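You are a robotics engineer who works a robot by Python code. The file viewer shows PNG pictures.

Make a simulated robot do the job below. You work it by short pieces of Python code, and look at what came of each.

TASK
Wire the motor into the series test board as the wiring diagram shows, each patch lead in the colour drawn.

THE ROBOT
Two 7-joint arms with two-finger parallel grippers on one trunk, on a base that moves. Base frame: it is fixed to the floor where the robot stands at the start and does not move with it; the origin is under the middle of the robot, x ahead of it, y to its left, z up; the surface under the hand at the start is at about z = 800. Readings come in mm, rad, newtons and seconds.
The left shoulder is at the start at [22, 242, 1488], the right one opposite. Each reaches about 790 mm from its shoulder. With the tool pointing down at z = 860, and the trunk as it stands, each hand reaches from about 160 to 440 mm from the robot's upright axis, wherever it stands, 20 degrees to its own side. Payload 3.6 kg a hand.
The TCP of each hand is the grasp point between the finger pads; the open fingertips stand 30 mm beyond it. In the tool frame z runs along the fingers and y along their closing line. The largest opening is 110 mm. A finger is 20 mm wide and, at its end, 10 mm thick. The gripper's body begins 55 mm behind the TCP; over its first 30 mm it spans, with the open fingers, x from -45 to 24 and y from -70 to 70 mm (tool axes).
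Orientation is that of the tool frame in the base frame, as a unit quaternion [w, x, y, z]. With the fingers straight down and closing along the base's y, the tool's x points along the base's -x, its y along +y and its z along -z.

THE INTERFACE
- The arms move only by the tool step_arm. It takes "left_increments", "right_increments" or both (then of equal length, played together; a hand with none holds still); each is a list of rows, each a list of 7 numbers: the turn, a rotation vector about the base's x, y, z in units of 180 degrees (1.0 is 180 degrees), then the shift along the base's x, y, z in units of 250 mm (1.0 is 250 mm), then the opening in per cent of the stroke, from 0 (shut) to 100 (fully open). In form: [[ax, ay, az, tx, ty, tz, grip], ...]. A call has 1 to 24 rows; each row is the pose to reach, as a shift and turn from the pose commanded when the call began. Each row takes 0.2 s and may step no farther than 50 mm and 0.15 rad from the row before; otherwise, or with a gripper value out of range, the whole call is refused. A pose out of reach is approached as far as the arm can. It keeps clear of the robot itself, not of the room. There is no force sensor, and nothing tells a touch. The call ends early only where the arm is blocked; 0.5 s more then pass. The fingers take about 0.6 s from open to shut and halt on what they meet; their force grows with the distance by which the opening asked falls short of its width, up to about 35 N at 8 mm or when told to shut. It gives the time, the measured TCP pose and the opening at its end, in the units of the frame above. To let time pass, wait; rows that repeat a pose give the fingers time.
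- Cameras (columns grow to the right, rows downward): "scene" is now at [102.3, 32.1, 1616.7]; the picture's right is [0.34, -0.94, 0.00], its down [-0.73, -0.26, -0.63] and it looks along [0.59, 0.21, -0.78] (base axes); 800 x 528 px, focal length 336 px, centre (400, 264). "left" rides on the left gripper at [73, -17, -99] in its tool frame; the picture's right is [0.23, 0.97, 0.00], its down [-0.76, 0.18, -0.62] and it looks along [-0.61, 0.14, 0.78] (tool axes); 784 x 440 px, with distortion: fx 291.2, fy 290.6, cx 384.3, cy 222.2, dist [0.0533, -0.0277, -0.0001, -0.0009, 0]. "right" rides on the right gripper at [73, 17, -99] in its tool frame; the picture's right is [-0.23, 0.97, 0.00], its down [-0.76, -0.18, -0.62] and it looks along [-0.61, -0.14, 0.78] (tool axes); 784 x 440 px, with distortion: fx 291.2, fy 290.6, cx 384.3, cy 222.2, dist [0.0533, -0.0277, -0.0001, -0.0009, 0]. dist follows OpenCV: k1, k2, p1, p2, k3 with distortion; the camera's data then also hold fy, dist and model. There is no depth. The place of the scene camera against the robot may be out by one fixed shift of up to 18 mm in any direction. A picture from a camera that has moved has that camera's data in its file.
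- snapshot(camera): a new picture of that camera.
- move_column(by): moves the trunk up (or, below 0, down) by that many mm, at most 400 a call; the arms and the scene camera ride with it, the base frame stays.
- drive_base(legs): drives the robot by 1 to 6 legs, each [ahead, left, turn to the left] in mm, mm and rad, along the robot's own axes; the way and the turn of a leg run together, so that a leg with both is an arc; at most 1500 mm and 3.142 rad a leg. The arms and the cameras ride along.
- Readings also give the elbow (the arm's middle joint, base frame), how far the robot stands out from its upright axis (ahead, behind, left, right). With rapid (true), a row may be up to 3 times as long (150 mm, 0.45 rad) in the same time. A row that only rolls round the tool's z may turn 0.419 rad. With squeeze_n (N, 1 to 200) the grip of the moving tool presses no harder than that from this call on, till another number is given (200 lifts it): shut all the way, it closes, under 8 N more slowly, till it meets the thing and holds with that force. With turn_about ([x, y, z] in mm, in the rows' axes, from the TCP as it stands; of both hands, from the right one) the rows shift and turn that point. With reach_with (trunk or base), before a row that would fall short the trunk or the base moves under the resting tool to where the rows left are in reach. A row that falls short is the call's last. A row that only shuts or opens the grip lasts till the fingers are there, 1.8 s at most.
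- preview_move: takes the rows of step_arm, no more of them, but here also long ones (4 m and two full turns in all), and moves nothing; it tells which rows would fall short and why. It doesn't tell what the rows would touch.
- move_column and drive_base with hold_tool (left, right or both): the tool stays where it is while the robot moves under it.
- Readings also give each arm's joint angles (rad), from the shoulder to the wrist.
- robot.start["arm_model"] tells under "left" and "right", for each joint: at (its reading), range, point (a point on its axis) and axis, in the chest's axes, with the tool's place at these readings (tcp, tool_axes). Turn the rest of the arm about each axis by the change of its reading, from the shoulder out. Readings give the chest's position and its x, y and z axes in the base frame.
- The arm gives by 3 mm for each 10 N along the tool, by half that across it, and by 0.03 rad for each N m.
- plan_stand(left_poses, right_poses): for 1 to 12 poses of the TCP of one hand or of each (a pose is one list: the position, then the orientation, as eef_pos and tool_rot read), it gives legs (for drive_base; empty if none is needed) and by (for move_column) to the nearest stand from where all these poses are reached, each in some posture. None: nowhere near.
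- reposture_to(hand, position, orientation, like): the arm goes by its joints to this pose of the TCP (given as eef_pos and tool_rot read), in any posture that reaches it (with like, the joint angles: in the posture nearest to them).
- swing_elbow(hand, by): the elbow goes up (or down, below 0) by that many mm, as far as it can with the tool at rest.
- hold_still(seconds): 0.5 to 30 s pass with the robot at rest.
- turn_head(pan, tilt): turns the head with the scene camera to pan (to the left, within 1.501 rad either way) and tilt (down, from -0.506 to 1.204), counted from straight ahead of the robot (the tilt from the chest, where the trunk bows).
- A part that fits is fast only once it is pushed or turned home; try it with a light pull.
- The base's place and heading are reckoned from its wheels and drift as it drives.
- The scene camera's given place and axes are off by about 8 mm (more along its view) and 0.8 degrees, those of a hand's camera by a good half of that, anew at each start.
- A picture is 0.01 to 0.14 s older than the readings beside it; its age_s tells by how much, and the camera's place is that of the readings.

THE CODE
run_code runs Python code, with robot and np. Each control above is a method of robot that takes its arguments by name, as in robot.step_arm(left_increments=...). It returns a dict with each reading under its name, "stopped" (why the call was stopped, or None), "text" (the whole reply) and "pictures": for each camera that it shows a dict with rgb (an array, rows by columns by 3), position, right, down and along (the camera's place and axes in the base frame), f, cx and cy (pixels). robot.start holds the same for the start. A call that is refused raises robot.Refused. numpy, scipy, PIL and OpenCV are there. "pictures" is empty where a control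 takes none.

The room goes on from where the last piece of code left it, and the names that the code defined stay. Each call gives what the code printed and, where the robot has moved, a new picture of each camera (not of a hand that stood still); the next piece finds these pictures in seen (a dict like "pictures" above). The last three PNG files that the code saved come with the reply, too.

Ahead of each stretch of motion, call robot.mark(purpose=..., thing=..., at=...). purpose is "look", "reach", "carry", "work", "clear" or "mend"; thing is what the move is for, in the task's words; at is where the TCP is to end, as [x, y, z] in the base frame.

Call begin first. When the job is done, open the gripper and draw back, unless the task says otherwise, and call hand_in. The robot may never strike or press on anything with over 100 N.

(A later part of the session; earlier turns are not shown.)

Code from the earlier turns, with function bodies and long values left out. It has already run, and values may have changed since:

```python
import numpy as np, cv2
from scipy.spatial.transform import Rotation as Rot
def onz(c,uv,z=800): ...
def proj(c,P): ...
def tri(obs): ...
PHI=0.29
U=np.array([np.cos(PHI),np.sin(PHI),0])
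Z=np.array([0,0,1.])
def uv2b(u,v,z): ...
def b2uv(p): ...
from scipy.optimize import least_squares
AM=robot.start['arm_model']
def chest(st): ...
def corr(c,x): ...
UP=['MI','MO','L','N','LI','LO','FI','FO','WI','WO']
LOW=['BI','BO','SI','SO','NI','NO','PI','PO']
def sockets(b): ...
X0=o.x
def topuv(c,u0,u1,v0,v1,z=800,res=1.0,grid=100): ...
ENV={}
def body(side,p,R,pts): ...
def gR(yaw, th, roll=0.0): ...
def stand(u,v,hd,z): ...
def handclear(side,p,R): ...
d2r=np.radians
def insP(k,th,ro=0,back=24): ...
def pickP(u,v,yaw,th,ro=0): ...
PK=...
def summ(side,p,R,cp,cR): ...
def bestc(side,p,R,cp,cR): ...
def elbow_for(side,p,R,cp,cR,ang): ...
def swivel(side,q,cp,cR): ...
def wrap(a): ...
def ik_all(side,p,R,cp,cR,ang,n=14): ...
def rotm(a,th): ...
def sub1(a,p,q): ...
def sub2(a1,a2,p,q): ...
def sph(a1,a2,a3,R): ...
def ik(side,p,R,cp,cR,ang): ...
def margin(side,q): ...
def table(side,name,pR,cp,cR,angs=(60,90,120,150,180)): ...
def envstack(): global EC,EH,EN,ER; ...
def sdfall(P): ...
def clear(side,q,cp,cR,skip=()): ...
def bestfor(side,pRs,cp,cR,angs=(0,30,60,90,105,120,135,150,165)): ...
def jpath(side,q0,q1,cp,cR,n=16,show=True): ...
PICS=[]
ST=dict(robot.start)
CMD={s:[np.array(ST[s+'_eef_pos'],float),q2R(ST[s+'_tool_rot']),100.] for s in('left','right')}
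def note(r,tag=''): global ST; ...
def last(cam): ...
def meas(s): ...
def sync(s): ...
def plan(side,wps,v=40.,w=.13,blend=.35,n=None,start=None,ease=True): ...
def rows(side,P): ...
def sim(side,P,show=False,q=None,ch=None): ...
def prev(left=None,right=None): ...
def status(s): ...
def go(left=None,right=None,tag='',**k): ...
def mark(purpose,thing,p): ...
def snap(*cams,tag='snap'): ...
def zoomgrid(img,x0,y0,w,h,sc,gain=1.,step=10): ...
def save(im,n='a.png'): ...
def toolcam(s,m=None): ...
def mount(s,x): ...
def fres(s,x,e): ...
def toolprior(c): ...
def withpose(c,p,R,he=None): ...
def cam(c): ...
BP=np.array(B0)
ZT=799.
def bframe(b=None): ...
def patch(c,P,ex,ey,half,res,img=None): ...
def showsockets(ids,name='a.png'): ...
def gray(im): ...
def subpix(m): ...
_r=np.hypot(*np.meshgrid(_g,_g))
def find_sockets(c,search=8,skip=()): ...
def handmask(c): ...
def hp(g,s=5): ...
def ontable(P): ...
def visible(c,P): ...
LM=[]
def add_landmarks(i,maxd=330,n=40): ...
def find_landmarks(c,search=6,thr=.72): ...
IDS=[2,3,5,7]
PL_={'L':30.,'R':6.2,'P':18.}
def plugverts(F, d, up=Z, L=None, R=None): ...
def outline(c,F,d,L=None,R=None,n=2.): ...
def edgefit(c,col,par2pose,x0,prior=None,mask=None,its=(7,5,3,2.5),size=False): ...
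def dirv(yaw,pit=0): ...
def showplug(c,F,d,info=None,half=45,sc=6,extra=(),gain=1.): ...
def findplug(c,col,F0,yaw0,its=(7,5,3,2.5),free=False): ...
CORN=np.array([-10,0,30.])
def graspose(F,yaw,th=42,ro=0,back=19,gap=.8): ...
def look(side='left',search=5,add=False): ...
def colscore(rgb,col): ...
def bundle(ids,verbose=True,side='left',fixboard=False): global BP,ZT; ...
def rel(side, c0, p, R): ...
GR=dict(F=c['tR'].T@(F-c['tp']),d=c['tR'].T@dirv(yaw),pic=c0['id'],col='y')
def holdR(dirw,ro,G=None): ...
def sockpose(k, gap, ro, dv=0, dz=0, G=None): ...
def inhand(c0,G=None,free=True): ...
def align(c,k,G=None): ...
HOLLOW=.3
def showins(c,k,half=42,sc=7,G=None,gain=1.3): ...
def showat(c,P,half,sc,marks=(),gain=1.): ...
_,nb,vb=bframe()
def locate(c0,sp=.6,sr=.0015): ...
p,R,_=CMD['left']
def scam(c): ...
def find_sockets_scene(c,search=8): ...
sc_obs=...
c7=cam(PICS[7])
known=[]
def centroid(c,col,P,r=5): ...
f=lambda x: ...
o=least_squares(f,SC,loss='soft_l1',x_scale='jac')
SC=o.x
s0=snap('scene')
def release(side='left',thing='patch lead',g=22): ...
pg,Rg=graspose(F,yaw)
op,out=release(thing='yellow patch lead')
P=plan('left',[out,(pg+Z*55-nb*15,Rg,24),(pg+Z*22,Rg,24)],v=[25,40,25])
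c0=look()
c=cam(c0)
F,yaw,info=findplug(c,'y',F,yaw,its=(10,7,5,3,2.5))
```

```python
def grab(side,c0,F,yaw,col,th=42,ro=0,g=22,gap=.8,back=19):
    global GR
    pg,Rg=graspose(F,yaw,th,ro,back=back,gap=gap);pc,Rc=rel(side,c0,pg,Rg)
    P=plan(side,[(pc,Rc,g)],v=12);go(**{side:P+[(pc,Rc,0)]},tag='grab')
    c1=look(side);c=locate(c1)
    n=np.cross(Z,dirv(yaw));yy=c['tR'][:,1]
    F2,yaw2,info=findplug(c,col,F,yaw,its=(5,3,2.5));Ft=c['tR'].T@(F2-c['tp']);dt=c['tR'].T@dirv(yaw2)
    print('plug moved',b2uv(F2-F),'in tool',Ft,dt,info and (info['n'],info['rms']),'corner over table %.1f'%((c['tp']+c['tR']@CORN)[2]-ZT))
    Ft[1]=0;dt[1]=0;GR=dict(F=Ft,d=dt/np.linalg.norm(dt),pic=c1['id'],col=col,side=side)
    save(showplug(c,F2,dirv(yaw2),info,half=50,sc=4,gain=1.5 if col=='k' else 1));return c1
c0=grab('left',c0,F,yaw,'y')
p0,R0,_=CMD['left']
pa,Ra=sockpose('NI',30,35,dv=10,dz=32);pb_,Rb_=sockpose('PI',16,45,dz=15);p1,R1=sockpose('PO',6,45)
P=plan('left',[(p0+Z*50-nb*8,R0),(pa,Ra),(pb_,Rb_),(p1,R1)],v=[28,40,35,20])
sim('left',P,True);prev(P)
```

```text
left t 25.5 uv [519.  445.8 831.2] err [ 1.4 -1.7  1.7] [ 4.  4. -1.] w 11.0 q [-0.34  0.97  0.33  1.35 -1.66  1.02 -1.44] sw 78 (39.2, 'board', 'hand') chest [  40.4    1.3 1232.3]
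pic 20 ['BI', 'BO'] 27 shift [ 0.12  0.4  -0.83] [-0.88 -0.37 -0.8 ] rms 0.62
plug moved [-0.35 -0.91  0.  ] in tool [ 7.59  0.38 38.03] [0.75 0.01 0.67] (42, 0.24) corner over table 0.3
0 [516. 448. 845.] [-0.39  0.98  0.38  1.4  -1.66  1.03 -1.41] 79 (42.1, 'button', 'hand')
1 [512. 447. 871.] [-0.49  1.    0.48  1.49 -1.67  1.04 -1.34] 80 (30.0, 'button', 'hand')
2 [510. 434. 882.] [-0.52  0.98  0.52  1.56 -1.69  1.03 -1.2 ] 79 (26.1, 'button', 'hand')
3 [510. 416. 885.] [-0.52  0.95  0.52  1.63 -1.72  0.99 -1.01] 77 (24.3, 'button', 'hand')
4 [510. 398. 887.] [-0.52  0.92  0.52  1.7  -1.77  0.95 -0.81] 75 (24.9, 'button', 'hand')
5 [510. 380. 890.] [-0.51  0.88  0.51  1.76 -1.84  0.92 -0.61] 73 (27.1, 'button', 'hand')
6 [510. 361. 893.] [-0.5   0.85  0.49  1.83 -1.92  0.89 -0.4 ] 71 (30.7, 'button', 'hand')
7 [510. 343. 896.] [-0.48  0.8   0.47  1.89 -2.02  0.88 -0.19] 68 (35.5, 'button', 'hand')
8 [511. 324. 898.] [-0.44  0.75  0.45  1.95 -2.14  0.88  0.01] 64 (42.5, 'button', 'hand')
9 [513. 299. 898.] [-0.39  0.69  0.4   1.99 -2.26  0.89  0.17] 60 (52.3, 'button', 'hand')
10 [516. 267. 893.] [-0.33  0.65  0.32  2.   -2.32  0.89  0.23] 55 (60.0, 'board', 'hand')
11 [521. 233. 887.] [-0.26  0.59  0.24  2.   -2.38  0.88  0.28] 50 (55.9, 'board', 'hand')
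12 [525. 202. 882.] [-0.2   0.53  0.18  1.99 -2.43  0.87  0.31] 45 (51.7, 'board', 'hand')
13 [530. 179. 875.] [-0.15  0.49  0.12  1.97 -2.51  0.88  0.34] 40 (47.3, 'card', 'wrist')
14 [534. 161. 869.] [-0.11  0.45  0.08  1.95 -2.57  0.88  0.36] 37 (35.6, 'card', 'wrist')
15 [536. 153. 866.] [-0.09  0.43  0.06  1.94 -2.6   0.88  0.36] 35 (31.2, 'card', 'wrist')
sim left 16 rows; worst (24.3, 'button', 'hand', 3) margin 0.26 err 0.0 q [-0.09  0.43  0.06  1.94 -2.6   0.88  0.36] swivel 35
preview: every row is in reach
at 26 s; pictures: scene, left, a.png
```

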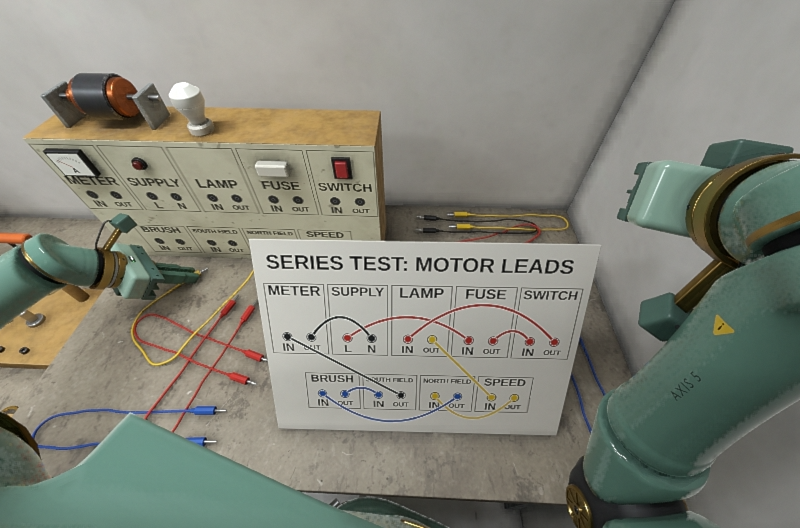

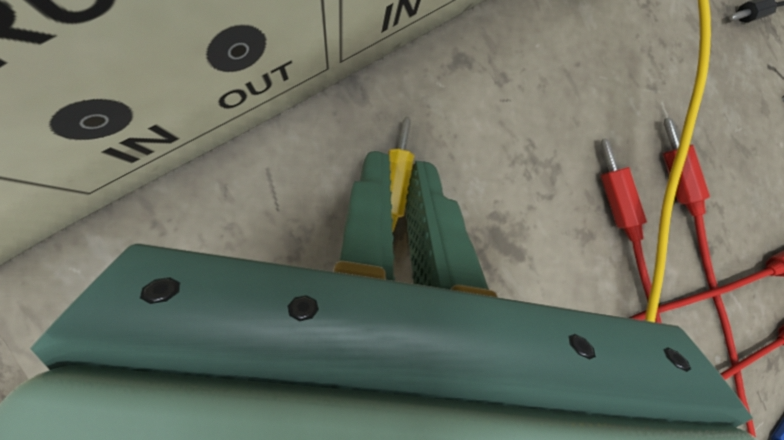

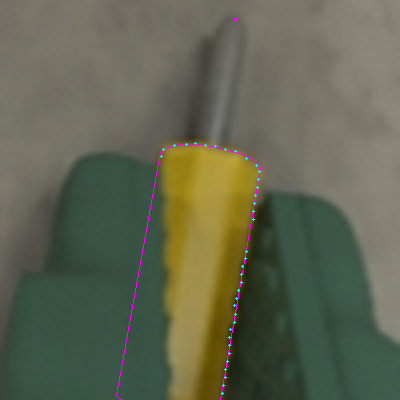

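```python
mark('carry','yellow patch lead to SPEED OUT',sockpose('PO',-18,45)[0]);go(P,tag='carry')
c0=look();IDS.append(c0['id']);bundle(IDS);print(list(c0['sk']));c=cam(c0);align(c,'PO');print(inhand(c0)[0],inhand(PICS[GR['pic']])[0]);save(showins(c,'PO'))
```

```text
left t 29.2 uv [537.1 151.2 865.5] err [ 1.3 -1.2 -0.8] [ 5. -3.  2.] w 11.0 q [-0.09  0.43  0.06  1.94 -2.61  0.88  0.37] sw 35 (30.0, 'card', 'wrist') chest [  40.2    1.1 1232.9]
HE [-7.82 -4.53  5.57] [5.14 0.02 3.16] sd [0.23 0.13 0.57] FE [ 1.05 -0.47 -0.51]
board [589.22 324.01] 0.3033 [969.81 849.79 110.01  43.95] ZT 799.89 +- 0.55 rms 0.36 n 691 out 0
19 2 29 [ 0.32  0.3  -0.48] [ 0.2  -0.26 -0.32]
21 2 1 [-0.68 -0.29 -0.05] [-0.09 -0.47 -0.69]
['PI', 'PO']
tip: gap 5.86 dv -1.50 dz -0.88 | yaw 0.0 pitch 0.3 deg
[-0.09  0.09 -0.01 -0.01  0.02] [ 0.    0.23 -0.03  0.01  0.01]
at 29 s; pictures: scene, left, a.png
```

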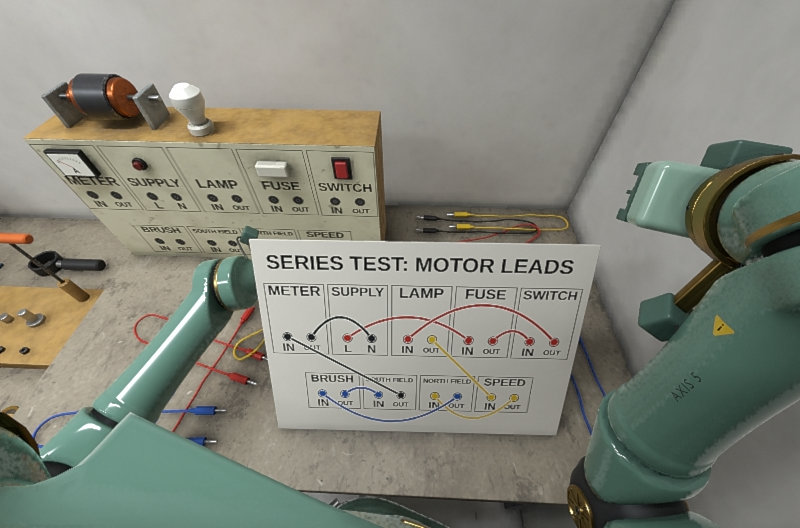

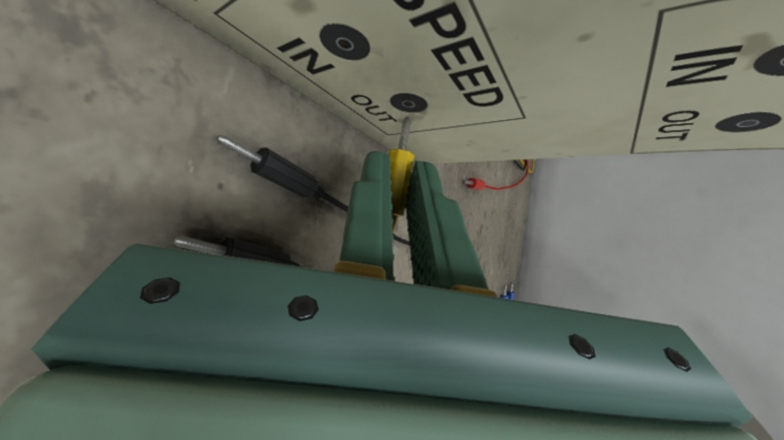

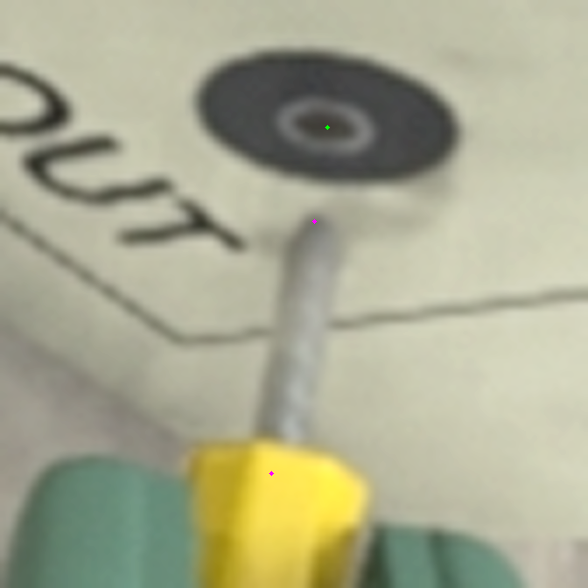

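```python
NAMES={'MI':'METER IN','MO':'METER OUT','L':'SUPPLY L','N':'SUPPLY N','LI':'LAMP IN','LO':'LAMP OUT','FI':'FUSE IN','FO':'FUSE OUT','WI':'SWITCH IN','WO':'SWITCH OUT','BI':'BRUSH IN','BO':'BRUSH OUT','SI':'SOUTH FIELD IN','SO':'SOUTH FIELD OUT','NI':'NORTH FIELD IN','NO':'NORTH FIELD OUT','PI':'SPEED IN','PO':'SPEED OUT'}
COL={'y':'yellow','r':'red','b':'blue','k':'black'}
def tiperr(c,k):
    e=c['tp']+c['tR']@(GR['F']+GR['d']*PL_['P'])-sockets(BP)[k];nb=bframe()[1];return -e@nb,e-nb*(e@nb)
def enter(c0,k,depth=4.5):
    side=c0['cam'];c=cam(c0);gap,lat=tiperr(c,k);nb=bframe()[1];p,R,_=CMD[side]
    mark('work',COL[GR['col']]+' plug into '+NAMES[k],c['tp']-lat+nb*(gap+18))
    gs=[g for g in(max(gap-3,2.5),1.2,-1.5,-depth) if g<gap]
    go(**{side:[(p-lat+nb*(gap-g),R,0) for g in gs]},tag='enter')
    c1=look(side);c=locate(c1);align(c,k);print('in hand',inhand(c1)[0]);save(showins(c,k));return c1
c0=enter(c0,'PO')
```

```text
left t 30.3 uv [545.6 152.8 866.8] err [-0.5 -1.8 -0.3] [-0.  2. -7.] w 11.0 q [-0.06  0.45  0.05  1.9  -2.58  0.89  0.35] sw 36 (29.8, 'board', 'hand') chest [  40.6    0.9 1232.9]
pic 22 ['PI'] 0 shift [-0.39  0.41 -0.65] [-0.1   0.16  0.17] rms 0.51
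tip: gap -4.11 dv 0.20 dz -0.38 | yaw -0.5 pitch -0.1 deg
in hand [-0.09  0.17 -0.02 -0.01  0.02]
at 30 s; pictures: scene, left, a.png
```

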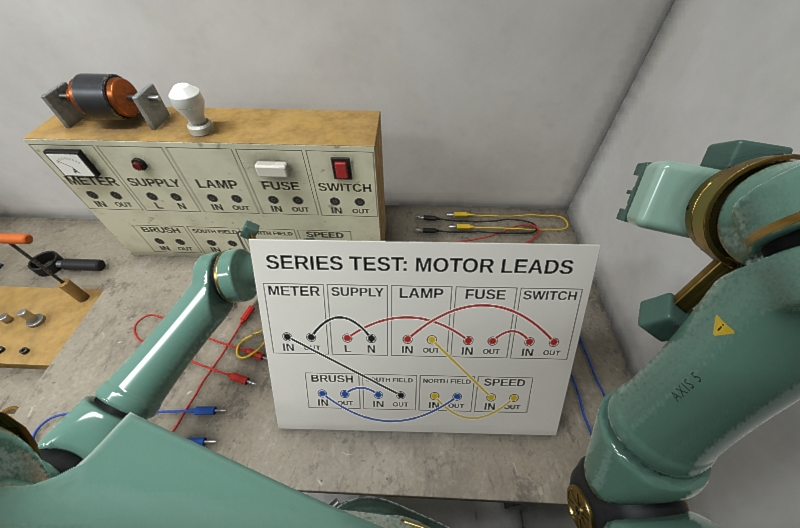

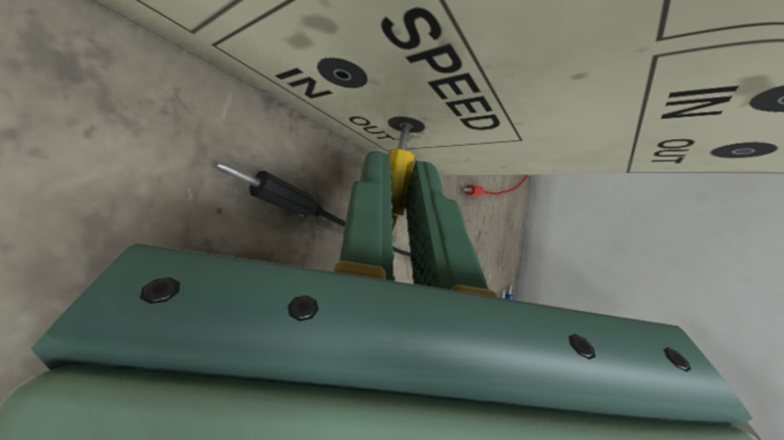

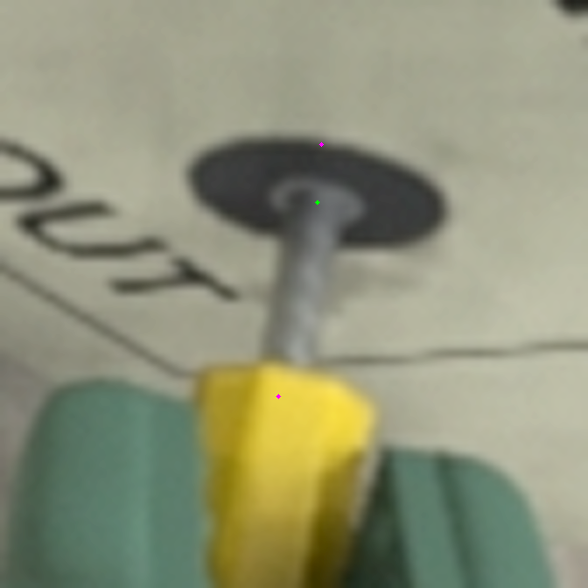

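```python
def home(side,k,depth=4.5,over=4.,pull=1.):
    nb=bframe()[1];p,R,_=CMD[side];D=18-depth
    go(**{side:[(p+nb*x,R,0) for x in(D*.33,D*.7,D+1,D+over)]},tag='home')
    c1=look(side);c=locate(c1);align(c,k)
    if tiperr(c,k)[0]>-17.2: print('NOT HOME');save(showins(c,k));return c1
    go(**{side:[(p+nb*(D+1),R,0),(p+nb*(D-pull),R,0)]},tag='pull')
    c1=look(side);c=locate(c1);align(c,k);print('in hand',inhand(c1)[0]);save(showins(c,k,half=36,sc=6));return c1
c0=home('left','PO')
c=cam(PICS[21])
for a in((262,163),(225,250)):
    F_=onz(c,a,ZT+6);print(b2uv(F_))
s0=snap('scene');save(topuv(scam(s0),170,640,130,640,z=ZT+5,res=.7,grid=50),'b.png')
```

```text
left t 31.5 uv [560.6 152.5 865.4] err [-2.7 -3.1 -1.7] [-3.  9. -6.] w 11.0 q [-0.01  0.46  0.04  1.85 -2.56  0.89  0.34] sw 35 (17.4, 'board', 'hand') chest [  37.2    0.1 1233.1]
pic 23 ['PI'] 0 shift [ 0.07  0.22 -0.09] [0.   0.   0.01] rms 0.15
tip: gap -18.64 dv -0.40 dz -0.95 | yaw -0.4 pitch -0.5 deg
left t 32.2 uv [560.5 152.3 865.1] err [ 2.  -1.8 -2. ] [ 3. -1. -5.] w 11.0 q [-0.02  0.45  0.04  1.86 -2.57  0.89  0.34] sw 35 (17.7, 'board', 'hand') chest [  40.2    0.7 1231.6]
pic 24 ['PI'] 0 shift [-0.15  0.15 -0.21] [-0.03  0.04  0.05] rms 0.18
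tip: gap -18.52 dv -0.27 dz -0.68 | yaw -0.3 pitch 0.0 deg
in hand [ 0.03  0.22 -0.01  0.01  0.01]
[549.52 178.07 805.89]
[509.58 185.53 805.89]
at 32 s; pictures: scene, left, a.png, b.png
```

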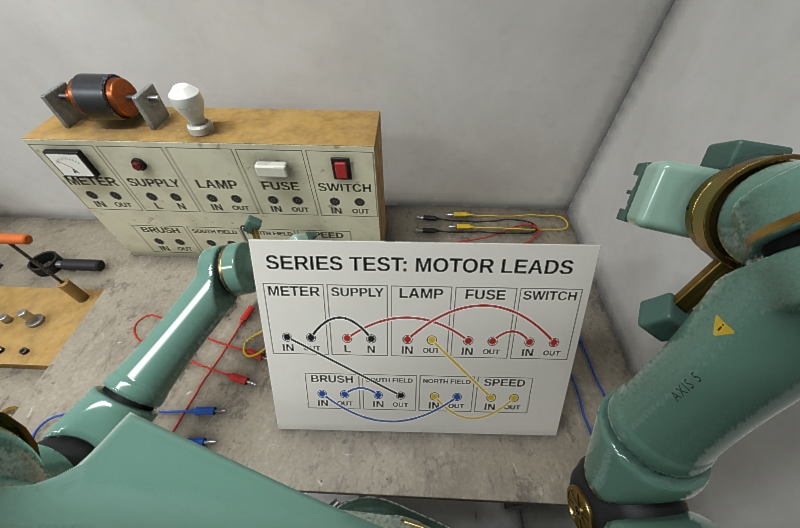

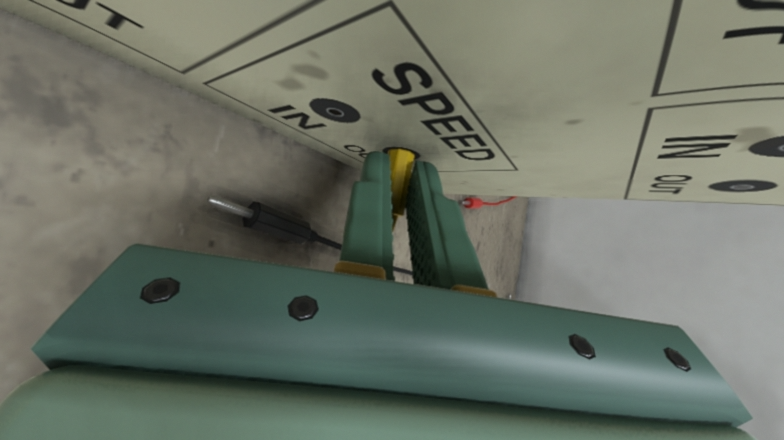

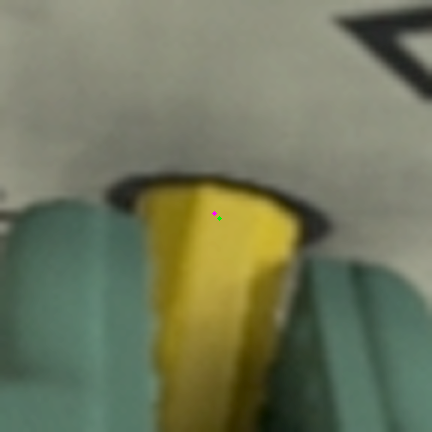

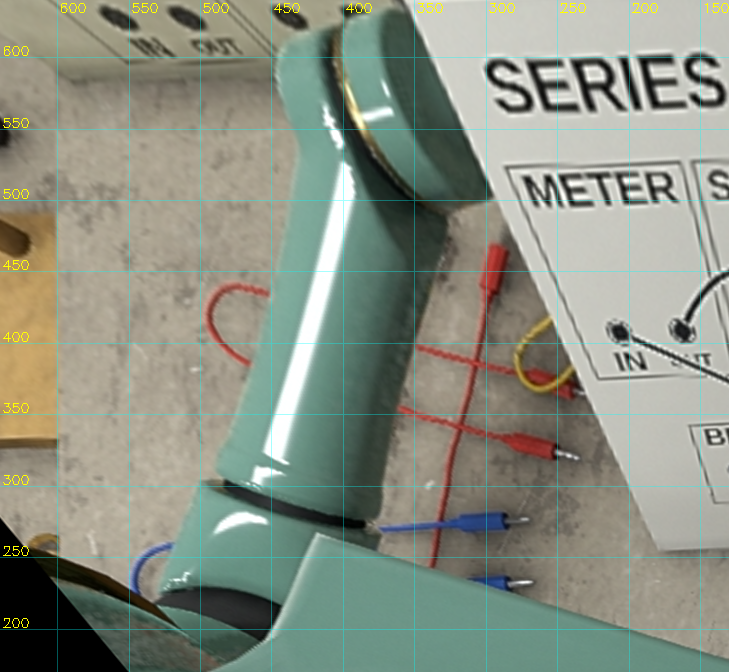

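```python
cp,cR=chest(ST)
c=cam(PICS[21])
for a,yw in(((549.5,178),80),((509.6,185.5),82)):
    F_,y_,inf=findplug(c,'k',uv2b(*a,0),PHI+d2r(yw));print(b2uv(F_),np.degrees(y_-PHI),inf and (inf['n'],inf['rms']))
# card from the left hand pictures
c3,c5=cam(PICS[3]),cam(PICS[5]);s8=scam(PICS[8]);s4=scam(PICS[4])
TL,r=tri([(c3,(79,176)),(c5,(641,158.5)),(s8,(250,239)),(s4,(312,314.5))]);print('TL',b2uv(TL),r)
TR,r=tri([(s8,(600.5,245)),(s4,(536.5,319.3))]);print('TR',b2uv(TR),r)
print('BL',b2uv(onz(s8,(277.5,428),802)),'BR',b2uv(onz(s8,(556,434.5),802)),'base',b2uv(onz(cam(PICS[7]),(607,129),803)),'strut',b2uv(onz(cam(PICS[7]),(677,112),803)))
for th in(25,32,40):
    for ro in(-8,0,8):
        table('left','K1b %d %d'%(th,ro),graspose(uv2b(509.6,185.5,ZT+6),PHI+d2r(82),th,ro),cp,cR,(60,80,100,120,140))
```

```text
[550.59 179.82 805.89] 81.4360934819427 (57, 0.22)
[509.6  185.5  805.89] 82.0 None
TL [ 408.24  182.08 1066.53] [array([-6.5,  1.4]), array([-8.2,  6.6]), array([ 1.2, -2.2]), array([ 0.5, -1.1])]
TR [ 417.56 -238.49 1065.16] [array([-0.2, -0.1]), array([0.1, 0.1])]
BL [255.07 181.98 802.  ] BR [ 267.44 -244.09  802.  ] base [449.44 184.29 803.  ] strut [441.75  98.72 803.  ]
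K1b 25 -8  |  1.71 -2.58  0.26 c -4 |  1.76 -2.23  0.19 c -4 |  1.83 -1.90  0.12 c -4 |  1.93 -1.57  0.03 c -4 |                       
K1b 25 -8  |  2.76  2.58  1.31 c -4 | -2.97  2.23  1.74 c -4 | -2.53  1.90  2.04 c -4 | -2.14  1.57  2.24 c -4 |                       
K1b 25 0  |  1.54 -2.47  0.26 c  3 |  1.61 -2.17  0.26 c  9 |  1.68 -1.85  0.24 c 10 |  1.75 -1.52  0.19 c 20 |                       
K1b 25 0  |  2.75  2.47  1.48 c  3 | -3.04  2.17  1.89 c  9 | -2.63  1.85  2.21 c 10 | -2.28  1.52  2.45 c 20 |                       
K1b 25 8  |  1.36 -2.39  0.28 c -5 |  1.46 -2.12  0.35 c  1 |  1.52 -1.82  0.37 c  0 |  1.57 -1.51  0.38 c  5 |                       
K1b 25 8  |  2.70  2.39  1.62 c -5 |  3.14  2.12  2.02 c  1 | -2.77  1.82  2.37 c  0 | -2.45  1.51  2.64 c  5 |                       
K1b 32 -8  |  1.78 -2.75  0.42 c  2 |  1.80 -2.38  0.31 c  8 |  1.86 -2.03  0.22 c 10 |  1.95 -1.71  0.12 c 11 |  2.08 -1.40  0.00 c 11
K1b 32 -8  |  2.53  2.75  1.17 c  2 | -3.13  2.38  1.66 c  8 | -2.64  2.03  2.00 c 10 | -2.23  1.71  2.22 c 11 | -1.85  1.40  2.35 c 11
K1b 32 0  |  1.60 -2.64  0.42 c -3 |  1.66 -2.32  0.39 c  4 |  1.73 -1.99  0.35 c  3 |  1.80 -1.66  0.29 c 17 |                       
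K1b 32 0  |  2.54  2.64  1.36 c -3 |  3.09  2.32  1.82 c  4 | -2.73  1.99  2.17 c  3 | -2.34  1.66  2.42 c 17 |                       
K1b 32 8  |  1.43 -2.56  0.44 c-10 |  1.53 -2.29  0.48 c -3 |  1.59 -1.98  0.49 c -2 |  1.65 -1.66  0.47 c  4 |                       
K1b 32 8  |  2.50  2.56  1.51 c-10 |  3.00  2.29  1.96 c -3 | -2.85  1.98  2.33 c -2 | -2.49  1.66  2.61 c  4 |                       
K1b 40 -8  |                        |  1.86 -2.55  0.45 c -2 |  1.91 -2.19  0.33 c -2 |  2.00 -1.86  0.22 c 18 |  2.12 -1.56  0.09 c 22
K1b 40 -8  |                        |  2.95  2.55  1.54 c -2 | -2.78  2.19  1.93 c -2 | -2.33  1.86  2.18 c 18 | -1.93  1.56  2.32 c 22
K1b 40 0  |  1.74 -2.90  0.65 c -8 |  1.74 -2.51  0.54 c -1 |  1.80 -2.16  0.46 c -3 |  1.87 -1.83  0.38 c 11 |                       
K1b 40 0  |  2.22  2.90  1.14 c -8 |  2.91  2.51  1.70 c -1 | -2.85  2.16  2.10 c -3 | -2.42  1.83  2.37 c 11 |                       
K1b 40 8  |  1.56 -2.80  0.66 c-16 |  1.63 -2.49  0.64 c -8 |  1.69 -2.16  0.61 c -8 |  1.75 -1.82  0.56 c  3 |                       
K1b 40 8  |  2.23  2.80  1.32 c-16 |  2.83  2.49  1.84 c -8 | -2.95  2.16  2.25 c -8 | -2.54  1.82  2.55 c  3 |
at 32 s; pictures: none, as the robot has not moved
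```

```python
save(np.hstack([zoomgrid(PICS[3]['rgb'],60,155,40,40,8),zoomgrid(PICS[5]['rgb'],620,140,40,40,8),zoomgrid(PICS[8]['rgb'],232,220,40,40,8),zoomgrid(PICS[4]['rgb'],292,295,40,40,8)]))
bl=onz(s8,(277.5,428),802);br=onz(s8,(556,434.5),802);TRc=TR;TLc=TR+bl-br
n=np.cross(br-bl,TRc-br);n/=np.linalg.norm(n);ex=(br-bl)/np.linalg.norm(br-bl);ey=np.cross(n,ex)
ENV['card']=((bl+br+TRc+TLc)/4+ey*1.5,np.array([ex,ey,n]).T,np.array([215,np.linalg.norm(TRc-br)/2+3,3.]));envstack()
print(b2uv(TLc),[proj(c_,TLc) for c_ in(c3,c5,s8,s4)])
CH0=chest(ST);
def stand2(u,v,hd,dz=0):
    R=Rot.from_rotvec([0,0,hd]).as_matrix();return uv2b(u,v,1233+dz)+R@[41.3,1,0],R@CH0[1]
def gp(k,th,ro=0): u,v,y=PK[k];return graspose(uv2b(u,v,806)+dirv(PHI+d2r(y))*15,PHI+d2r(y),th,ro)
def ip(k,th,ro,gap=6): 
    R=gR(BP[2],d2r(th),d2r(ro));g=CORN+gR(0,d2r(th)).T@(Z*5.2);return sockets(BP)[k]-bframe()[1]*(37+gap)-R@g,R
def best2(side,pRs,cp,cR,angs=(-15,0,30,60,90,105,120,135,150,165)):
    best={'-':(-99,),'+':(-99,)}
    for tag,(p,R) in pRs:
        S=cR@np.array(AM[side]['point'][1])+cp;W=p-R[:,2]*190
        if np.linalg.norm(W-S)>592:continue
        for a in angs:
            E=elbow_for(side,p,R,cp,cR,a);P,r,nm=body(side,p,R,np.array([S,S,S,E,E,W,W]));c=(sdfall(P)-r).min()
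            if c>min(best['-'][0],best['+'][0])+.5 and c>-5:
                for q in ik(side,p,R,cp,cR,a):
                    b='+' if q[5]>0 else '-'
                    if margin(side,q)>.12 and c>best[b][0]+.5:best[b]=(round(c),tag,a)
    return '/'.join(('%d%s@%d'%b if b[0]>-99 else 'x') for b in best.values())
for hd in(40,52,64):
  for v in(0,50,100,150):
    cp,cR=stand2(10,v,PHI+d2r(hd));s=[]
    for k in('B2a','Y2b','K2b','R3b'): s.append(k+':'+best2('right',[('(%d,%d)'%(th,ro),gp(k,th,ro)) for th in(33,41) for ro in((-10,-4) if k=='B2a' else (0,8))],cp,cR))
    for k,th,ros in(('NO',41,(-15,0,20,40)),('PI',41,(20,40,55)),('N',41,(-30,-15,0))): s.append(k+':'+best2('right',[('(%d)'%ro,ip(k,th,ro)) for ro in ros],cp,cR))
    print(hd,v,*s)
```

```text
[ 405.19  187.57 1065.16] [array([ 77.52, 172.95]), array([627.8, 170.2]), array([246.28, 239.21]), array([309.42, 315.09])]
40 0 B2a:19(33,-10)@60/21(41,-10)@60 Y2b:22(33,8)@120/27(33,8)@135 K2b:43(33,8)@120/43(33,8)@120 R3b:15(41,0)@60/29(41,0)@135 NO:x/x PI:x/x N:36(-30)@105/36(-30)@120
40 50 B2a:1(41,-10)@0/21(41,-10)@60 Y2b:26(41,8)@150/27(33,8)@120 K2b:43(33,8)@120/43(33,8)@120 R3b:38(33,0)@120/42(41,0)@135 NO:x/x PI:x/x N:36(-30)@105/36(-30)@120
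40 100 B2a:6(41,-4)@30/21(41,-10)@60 Y2b:26(41,8)@150/27(33,8)@120 K2b:43(33,8)@120/43(33,8)@120 R3b:43(33,8)@165/44(33,0)@135 NO:4(40)@120/4(40)@120 PI:-2(40)@90/-2(40)@90 N:36(-30)@105/36(-30)@135
40 150 B2a:21(41,-10)@60/21(41,-10)@60 Y2b:-4(33,8)@105/27(33,8)@135 K2b:41(41,8)@150/43(33,8)@135 R3b:43(33,8)@165/44(33,0)@135 NO:22(40)@120/1(40)@-15 PI:4(55)@120/x N:36(-30)@90/36(0)@120
52 0 B2a:-4(41,-10)@0/19(33,-10)@60 Y2b:27(33,8)@120/27(33,8)@120 K2b:43(33,8)@120/43(33,8)@120 R3b:44(33,0)@165/44(33,0)@135 NO:-4(20)@120/-4(20)@120 PI:-1(40)@90/-1(40)@90 N:36(-30)@90/36(-30)@120
52 50 B2a:14(41,-10)@30/21(41,-10)@60 Y2b:26(41,8)@150/27(33,8)@120 K2b:43(33,8)@120/43(33,8)@120 R3b:44(33,0)@165/44(33,0)@135 NO:14(40)@120/14(40)@120 PI:2(40)@105/x N:36(-30)@90/36(0)@120
52 100 B2a:21(41,-10)@60/21(41,-10)@60 Y2b:26(41,8)@150/27(33,8)@120 K2b:43(33,8)@120/43(33,8)@120 R3b:44(33,0)@165/44(33,0)@150 NO:33(40)@120/x PI:17(55)@120/x N:36(-30)@90/36(0)@120
52 150 B2a:21(41,-10)@60/21(41,-10)@60 Y2b:27(33,8)@165/27(33,8)@135 K2b:43(33,8)@165/43(33,8)@150 R3b:44(33,0)@165/44(33,0)@150 NO:40(40)@120/5(20)@90 PI:28(55)@120/x N:36(-30)@90/36(0)@120
64 0 B2a:x/x Y2b:27(33,8)@165/27(33,8)@165 K2b:43(33,8)@165/43(33,8)@135 R3b:44(33,0)@120/44(33,0)@120 NO:21(40)@120/21(40)@120 PI:9(55)@120/x N:36(-30)@90/36(0)@120
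64 50 B2a:21(41,-10)@90/21(41,-10)@90 Y2b:12(41,0)@150/19(41,8)@120 K2b:43(33,8)@165/43(33,8)@150 R3b:44(33,0)@165/44(33,0)@150 NO:40(40)@120/x PI:25(55)@120/x N:36(-30)@90/36(0)@120
64 100 B2a:20(41,-10)@60/20(41,-10)@60 Y2b:1(33,8)@105/24(33,8)@120 K2b:43(33,8)@165/43(33,8)@165 R3b:26(33,0)@120/26(33,0)@120 NO:39(40)@120/0(20)@90 PI:20(55)@120/x N:36(-30)@105/36(0)@120
64 150 B2a:17(41,-10)@60/17(41,-10)@60 Y2b:x/x K2b:30(41,0)@150/30(41,0)@135 R3b:19(33,0)@120/19(33,0)@120 NO:31(20)@120/9(40)@-15 PI:21(40)@120/9(40)@105 N:36(-30)@105/36(0)@120
at 32 s; pictures: a.png
```

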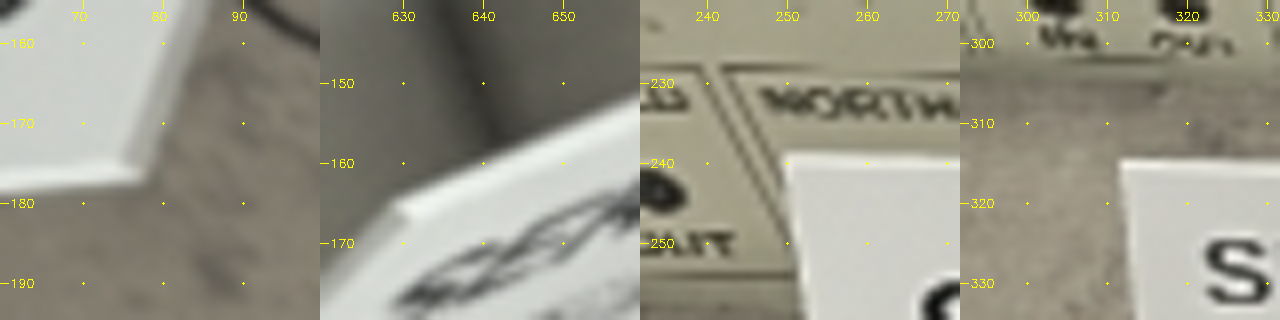

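```python
F=uv2b(275,285,ZT+6);yaw=PHI-d2r(88);pg,Rg=graspose(F,yaw)
op,out=release(thing='yellow patch lead')
mid=(uv2b(470,310,930),gR(PHI-d2r(15),d2r(42),d2r(20)),24)
P=plan('left',[out,mid,(pg+Z*70+U*25,Rg,24),(pg+Z*24,Rg,24)],v=[25,42,42,25],w=.14)
sim('left',P,True);prev(P)
```

```text
0 [550. 162. 874.] [-0.06  0.47  0.07  1.92 -2.56  0.9   0.36] 37 (27.6, 'board', 'hand')
1 [533. 177. 887.] [-0.13  0.5   0.12  2.   -2.54  0.92  0.36] 40 (34.9, 'card', 'wrist')
2 [517. 209. 899.] [-0.23  0.62  0.19  2.06 -2.47  0.94  0.3 ] 50 (54.7, 'board', 'hand')
3 [500. 245. 910.] [-0.36  0.73  0.3   2.11 -2.38  0.95  0.2 ] 59 (65.9, 'board', 'hand')
4 [483. 279. 920.] [-0.51  0.81  0.43  2.14 -2.29  0.95  0.08] 67 (77.9, 'button', 'hand')
5 [466. 302. 926.] [-0.65  0.85  0.54  2.17 -2.22  0.95 -0.06] 73 (82.6, 'button', 'hand')
6 [448. 311. 926.] [-0.75  0.85  0.62  2.15 -2.02  0.92 -0.32] 77 (91.6, 'button', 'hand')
7 [430. 312. 923.] [-0.82  0.85  0.65  2.14 -1.89  0.92 -0.56] 80 (105.9, 'button', 'hand')
8 [412. 312. 920.] [-0.87  0.84  0.68  2.13 -1.78  0.95 -0.8 ] 83 (112.5, 'card', 'hand')
9 [395. 313. 917.] [-0.92  0.84  0.7   2.12 -1.7   1.   -1.01] 85 (117.7, 'card', 'hand')
10 [377. 314. 913.] [-0.96  0.84  0.72  2.12 -1.65  1.05 -1.21] 88 (116.5, 'card', 'hand')
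11 [359. 314. 910.] [-1.01  0.84  0.73  2.11 -1.62  1.11 -1.4 ] 90 (117.1, 'card', 'hand')
12 [341. 315. 907.] [-1.05  0.85  0.74  2.11 -1.6   1.16 -1.57] 93 (117.3, 'table', 'hand')
13 [323. 316. 904.] [-1.1   0.86  0.75  2.12 -1.6   1.2  -1.72] 95 (114.9, 'table', 'hand')
14 [305. 316. 900.] [-1.13  0.87  0.75  2.13 -1.62  1.25 -1.86] 97 (111.4, 'table', 'hand')
15 [291. 317. 885.] [-1.13  0.85  0.71  2.12 -1.65  1.25 -1.93] 99 (97.0, 'table', 'hand')
16 [279. 317. 863.] [-1.11  0.83  0.63  2.08 -1.66  1.21 -1.97] 101 (75.3, 'table', 'hand')
17 [274. 317. 854.] [-1.11  0.82  0.6   2.07 -1.66  1.19 -1.99] 102 (65.6, 'table', 'hand')
sim left 18 rows; worst (27.6, 'board', 'hand', 0) margin 0.02 err 0.3 q [-1.11  0.82  0.6   2.07 -1.66  1.19 -1.99] swivel 102
preview: every row is in reach
at 32 s; pictures: scene
```

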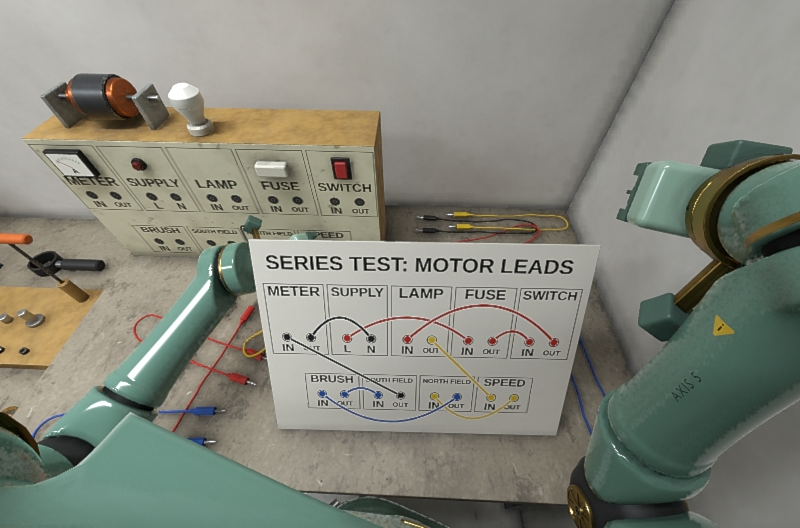

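```python
cp,cR=chest(ST)
for u in(275,231):
    for a in(40,60,80,100,120,140): print(u,a,[q for q in ik('left',*graspose(uv2b(u,285,ZT+6),yaw),cp,cR,a) if q[5]>0])
go(op,tag='open')
P=plan('left',[out,mid,(pg+Z*70+U*25,Rg,24),(pg+Z*24,Rg,24)],v=[25,42,42,25],w=.14)
mark('reach','blue patch lead',pg);go(P,tag='pre')
c0=look();c=locate(c0)
F,yaw,info=findplug(c,'b',F,yaw,its=(10,7,5,3,2.5));print(b2uv(F),np.degrees(yaw-PHI),info['n'],info['rms']);save(showplug(c,F,dirv(yaw),info,half=60,sc=4))
```

```text
275 40 [array([-0.42,  0.13,  0.88,  2.  , -2.91,  2.49, -2.74])]
275 60 [array([-0.63,  0.33,  0.72,  2.  , -2.4 ,  2.  , -2.34])]
275 80 [array([-0.82,  0.55,  0.6 ,  2.  , -2.04,  1.59, -2.13])]
275 100 [array([-1.01,  0.79,  0.51,  2.  , -1.71,  1.21, -2.02])]
275 120 []
275 140 [array([ 1.53,  1.85, -2.51,  2.  , -0.84,  0.58, -2.28])]
231 40 [array([-0.45, -0.  ,  0.99,  2.06, -3.12,  2.7 , -3.03])]
231 60 [array([-0.68,  0.18,  0.81,  2.06, -2.52,  2.13, -2.51])]
231 80 [array([-0.88,  0.39,  0.67,  2.06, -2.13,  1.69, -2.25])]
231 100 [array([-1.07,  0.63,  0.57,  2.06, -1.82,  1.3 , -2.11])]
231 120 []
231 140 []
left t 32.8 uv [558.7 154.7 866.6] err [-0.4  0.  -0.5] [ 3. -1. -5.] w 24.8 q [-0.02  0.45  0.04  1.87 -2.57  0.89  0.34] sw 35 (19.7, 'board', 'hand') chest [  39.5    0.5 1234. ]
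left t 36.8 uv [273.2 316.3 852.9] err [-0.6 -0.5 -0.8] [-1. -2. -0.] w 25.6 q [-0.94  0.65  0.63  2.06 -1.9   1.47 -2.05] sw 87 (67.3, 'table', 'hand') chest [  39.4    0.5 1234.4]
pic 26 [] 1 shift [ 0.    0.41 -0.05] [0.13 0.03 0.22] rms 0.26
[277.29 284.47 805.89] -86.09528873410572 49 0.32
at 37 s; pictures: scene, left, a.png
```

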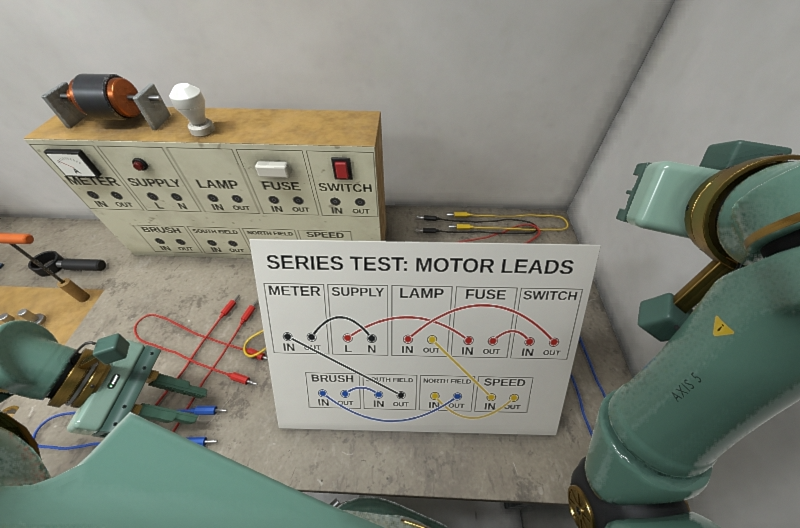

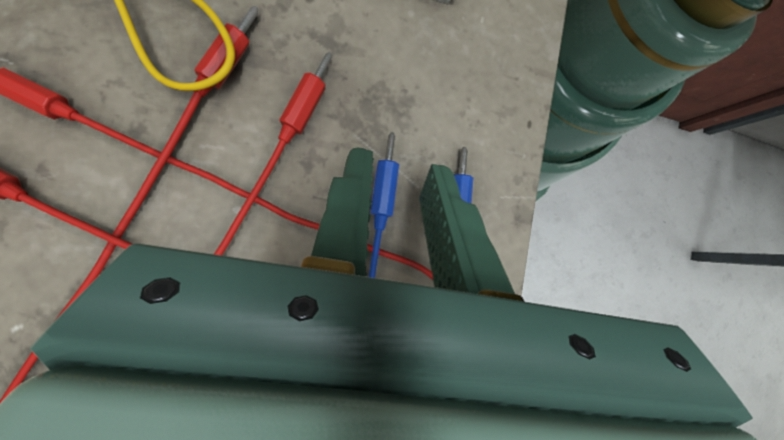

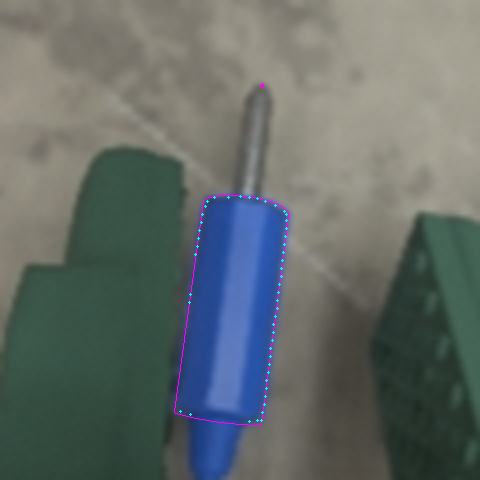

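```python
def fitlocal(ids):
    # poses of a few pictures and their own new table marks, with the board, the table and the mount held fixed
    cs_=[PICS[i] for i in ids];pri=[toolprior(c) for c in cs_];n=len(ids);S=sockets(BP);nb=bframe()[1]
    js=sorted({j for c in cs_ for j in c.get('lm',{}) if LM[j]['home'] in ids})
    def f(x):
        C=[withpose(c,p+x[6*a:6*a+3],Rot.from_rotvec(x[6*a+3:6*a+6]).as_matrix()@R) for a,(c,(p,R)) in enumerate(zip(cs_,pri))];r=[(x.reshape(-1,6)/[.5,.5,.5,.0015,.0015,.0015]).ravel()];Pj={}
        for a,i in enumerate(ids):
            own=[j for j in js if LM[j]['home']==i]
            if own:Pj.update(zip(own,onz(C[a],np.array([LM[j]['uv'] for j in own]),ZT)))
        for a,c in enumerate(cs_):
            ks=list(c.get('sk',{}));ls=[j for j in c.get('lm',{}) if LM[j]['home']!=c['id']]
            if ks:r.append(((proj(C[a],[S[k]+nb*HOLLOW for k in ks])-[c['sk'][k] for k in ks])/.2).ravel())
            if ls:r.append(((proj(C[a],[Pj.get(j,LM[j]['P']) for j in ls])-[c['lm'][j] for j in ls])/np.array([.3 if j in Pj else .5 for j in ls])[:,None]).ravel())
        f.P=Pj;return np.concatenate(r)
    o=least_squares(f,np.zeros(6*n),loss='soft_l1',f_scale=2,x_scale='jac');f(o.x)
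    for j,P_ in f.P.items():LM[j]['P']=P_
    for a,(c,(p,R)) in enumerate(zip(cs_,pri)):
        d=o.x[6*a:6*a+6];c['fit']=(p+d[:3],Rot.from_rotvec(d[3:]).as_matrix()@R);print('pic',c['id'],list(c.get('sk',{})),len(c.get('lm',{})),'shift',d[:3],d[3:]*1000)
    return cam(cs_[-1])
def grab(side,c0,F,yaw,col,th=42,ro=0,g=22,gap=.8,back=19):
    global GR
    add_landmarks(c0['id'],maxd=260,n=30)
    pg,Rg=graspose(F,yaw,th,ro,back=back,gap=gap);pc,Rc=rel(side,c0,pg,Rg)
    P=plan(side,[(pc,Rc,g)],v=12);go(**{side:P+[(pc,Rc,0)]},tag='grab')
    c1=look(side);c=fitlocal([c0['id'],c1['id']])
    F2,yaw2,info=findplug(c,col,F,yaw,its=(5,3,2.5));Ft=c['tR'].T@(F2-c['tp']);dt=c['tR'].T@dirv(yaw2)
    print('plug moved',b2uv(F2-F),'in tool',Ft,dt,info and (info['n'],info['rms']),'corner over table %.1f'%((c['tp']+c['tR']@CORN)[2]-ZT))
    Ft[1]=0;dt[1]=0;GR=dict(F=Ft,d=dt/np.linalg.norm(dt),pic=c1['id'],col=col,side=side)
    save(showplug(c,F2,dirv(yaw2),info,half=50,sc=4,gain=1.5 if col=='k' else 1));return c1
print('dark leg',[b2uv(onz(c,a,0)).round() for a in((695,258),(783,262))],'floor edge',b2uv(onz(c,(680,125),0)).round(),'base',[b2uv(onz(c,(615,145),z)).round() for z in(100,200,300)])
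c0=grab('left',c0,F,yaw,'b')
p0,R0,_=CMD['left'];p1,R1=sockpose('SI',6,18)
P=plan('left',[(p0+Z*55+U*10,R0),(p1-nb*50+Z*15,R1),(p1,R1)],v=[28,42,22],w=.14)
sim('left',P);prev(P)
```

```text
dark leg [array([-1060.,   132.,     0.]), array([-1539.,    60.,     0.])] floor edge [-918. -374.    0.] base [array([-548., -165.,  100.]), array([-451., -108.,  200.]), array([-354.,  -50.,  300.])]
left t 38.3 uv [275.9 316.7 829.9] err [0.6 0.8 0. ] [ 0. -2.  2.] w 10.9 q [-0.89  0.62  0.57  2.   -1.93  1.44 -2.05] sw 86 (43.1, 'table', 'hand') chest [  39.5    0.5 1234. ]
pic 26 [] 19 shift [-0.08  0.41  0.03] [0.19 0.   0.  ]
pic 27 [] 7 shift [-0.33 -0.24 -0.27] [-0.06  0.3   0.12]
plug moved [0.78 0.1  0.  ] in tool [ 7.7   0.21 38.61] [0.74 0.   0.67] (44, 0.27) corner over table 0.6
sim left 17 rows; worst (31.7, 'button', 'hand', 16) margin 0.22 err 0.0 q [-0.18  0.51  0.63  1.75 -2.53  1.27 -0.43] swivel 40
preview: every row is in reach
at 38 s; pictures: scene, left, a.png
```

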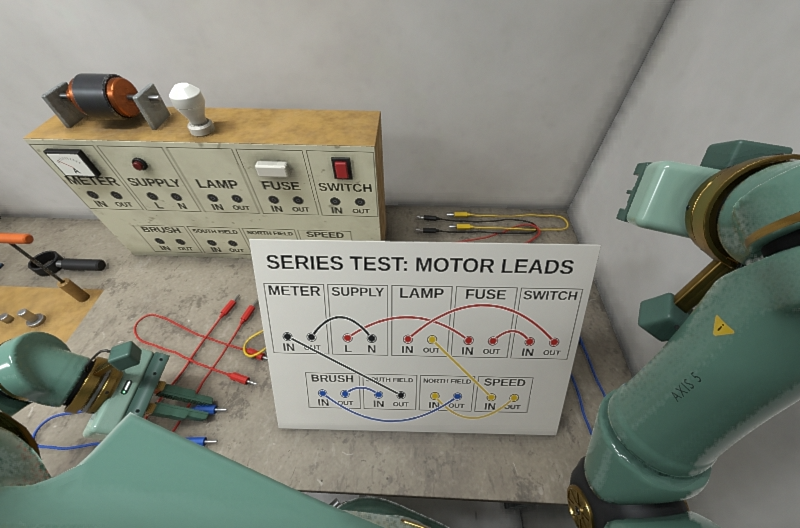

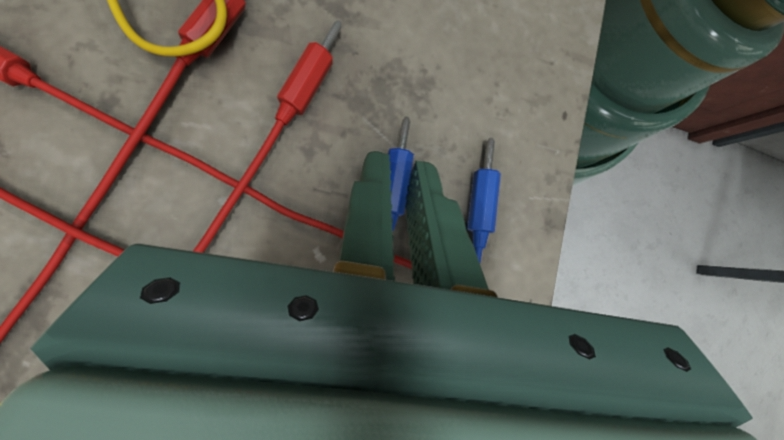

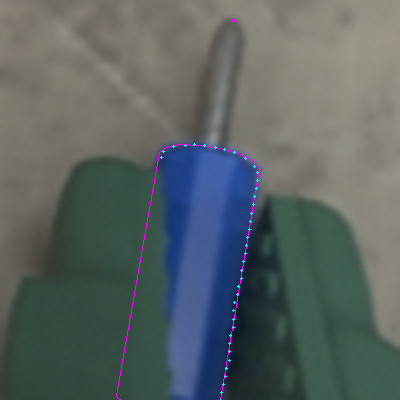

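```python
def arrive(side,k,ba=True):
    c0=look(side)
    if ba and side=='left': IDS.append(c0['id']);bundle(IDS,False);c=cam(c0);print(list(c0['sk']),len(c0['lm']))
    else: c=locate(c0)
    align(c,k);print('in hand',inhand(c0)[0],'at grasp',inhand(PICS[GR['pic']])[0]);save(showins(c,k,sc=6));return c0
mark('carry','blue patch lead to SOUTH FIELD IN',sockpose('SI',-18,18)[0]);go(P,tag='carry')
c0=arrive('left','SI')
```

```text
left t 42.2 uv [533.  407.4 871.5] err [ 0.4  0.  -0.7] [ 1. -0. -3.] w 10.9 q [-0.18  0.52  0.63  1.76 -2.52  1.26 -0.42] sw 40 (30.0, 'button', 'hand') chest [  40.9   -0.6 1234.7]
['BO', 'SI', 'SO'] 16
tip: gap 5.70 dv 0.21 dz 0.38 | yaw -0.2 pitch 0.0 deg
in hand [-0.01  0.04 -0.04 -0.08  0.02] at grasp [ 0.08  0.14 -0.04 -0.1   0.01]
at 42 s; pictures: scene, left, a.png
```

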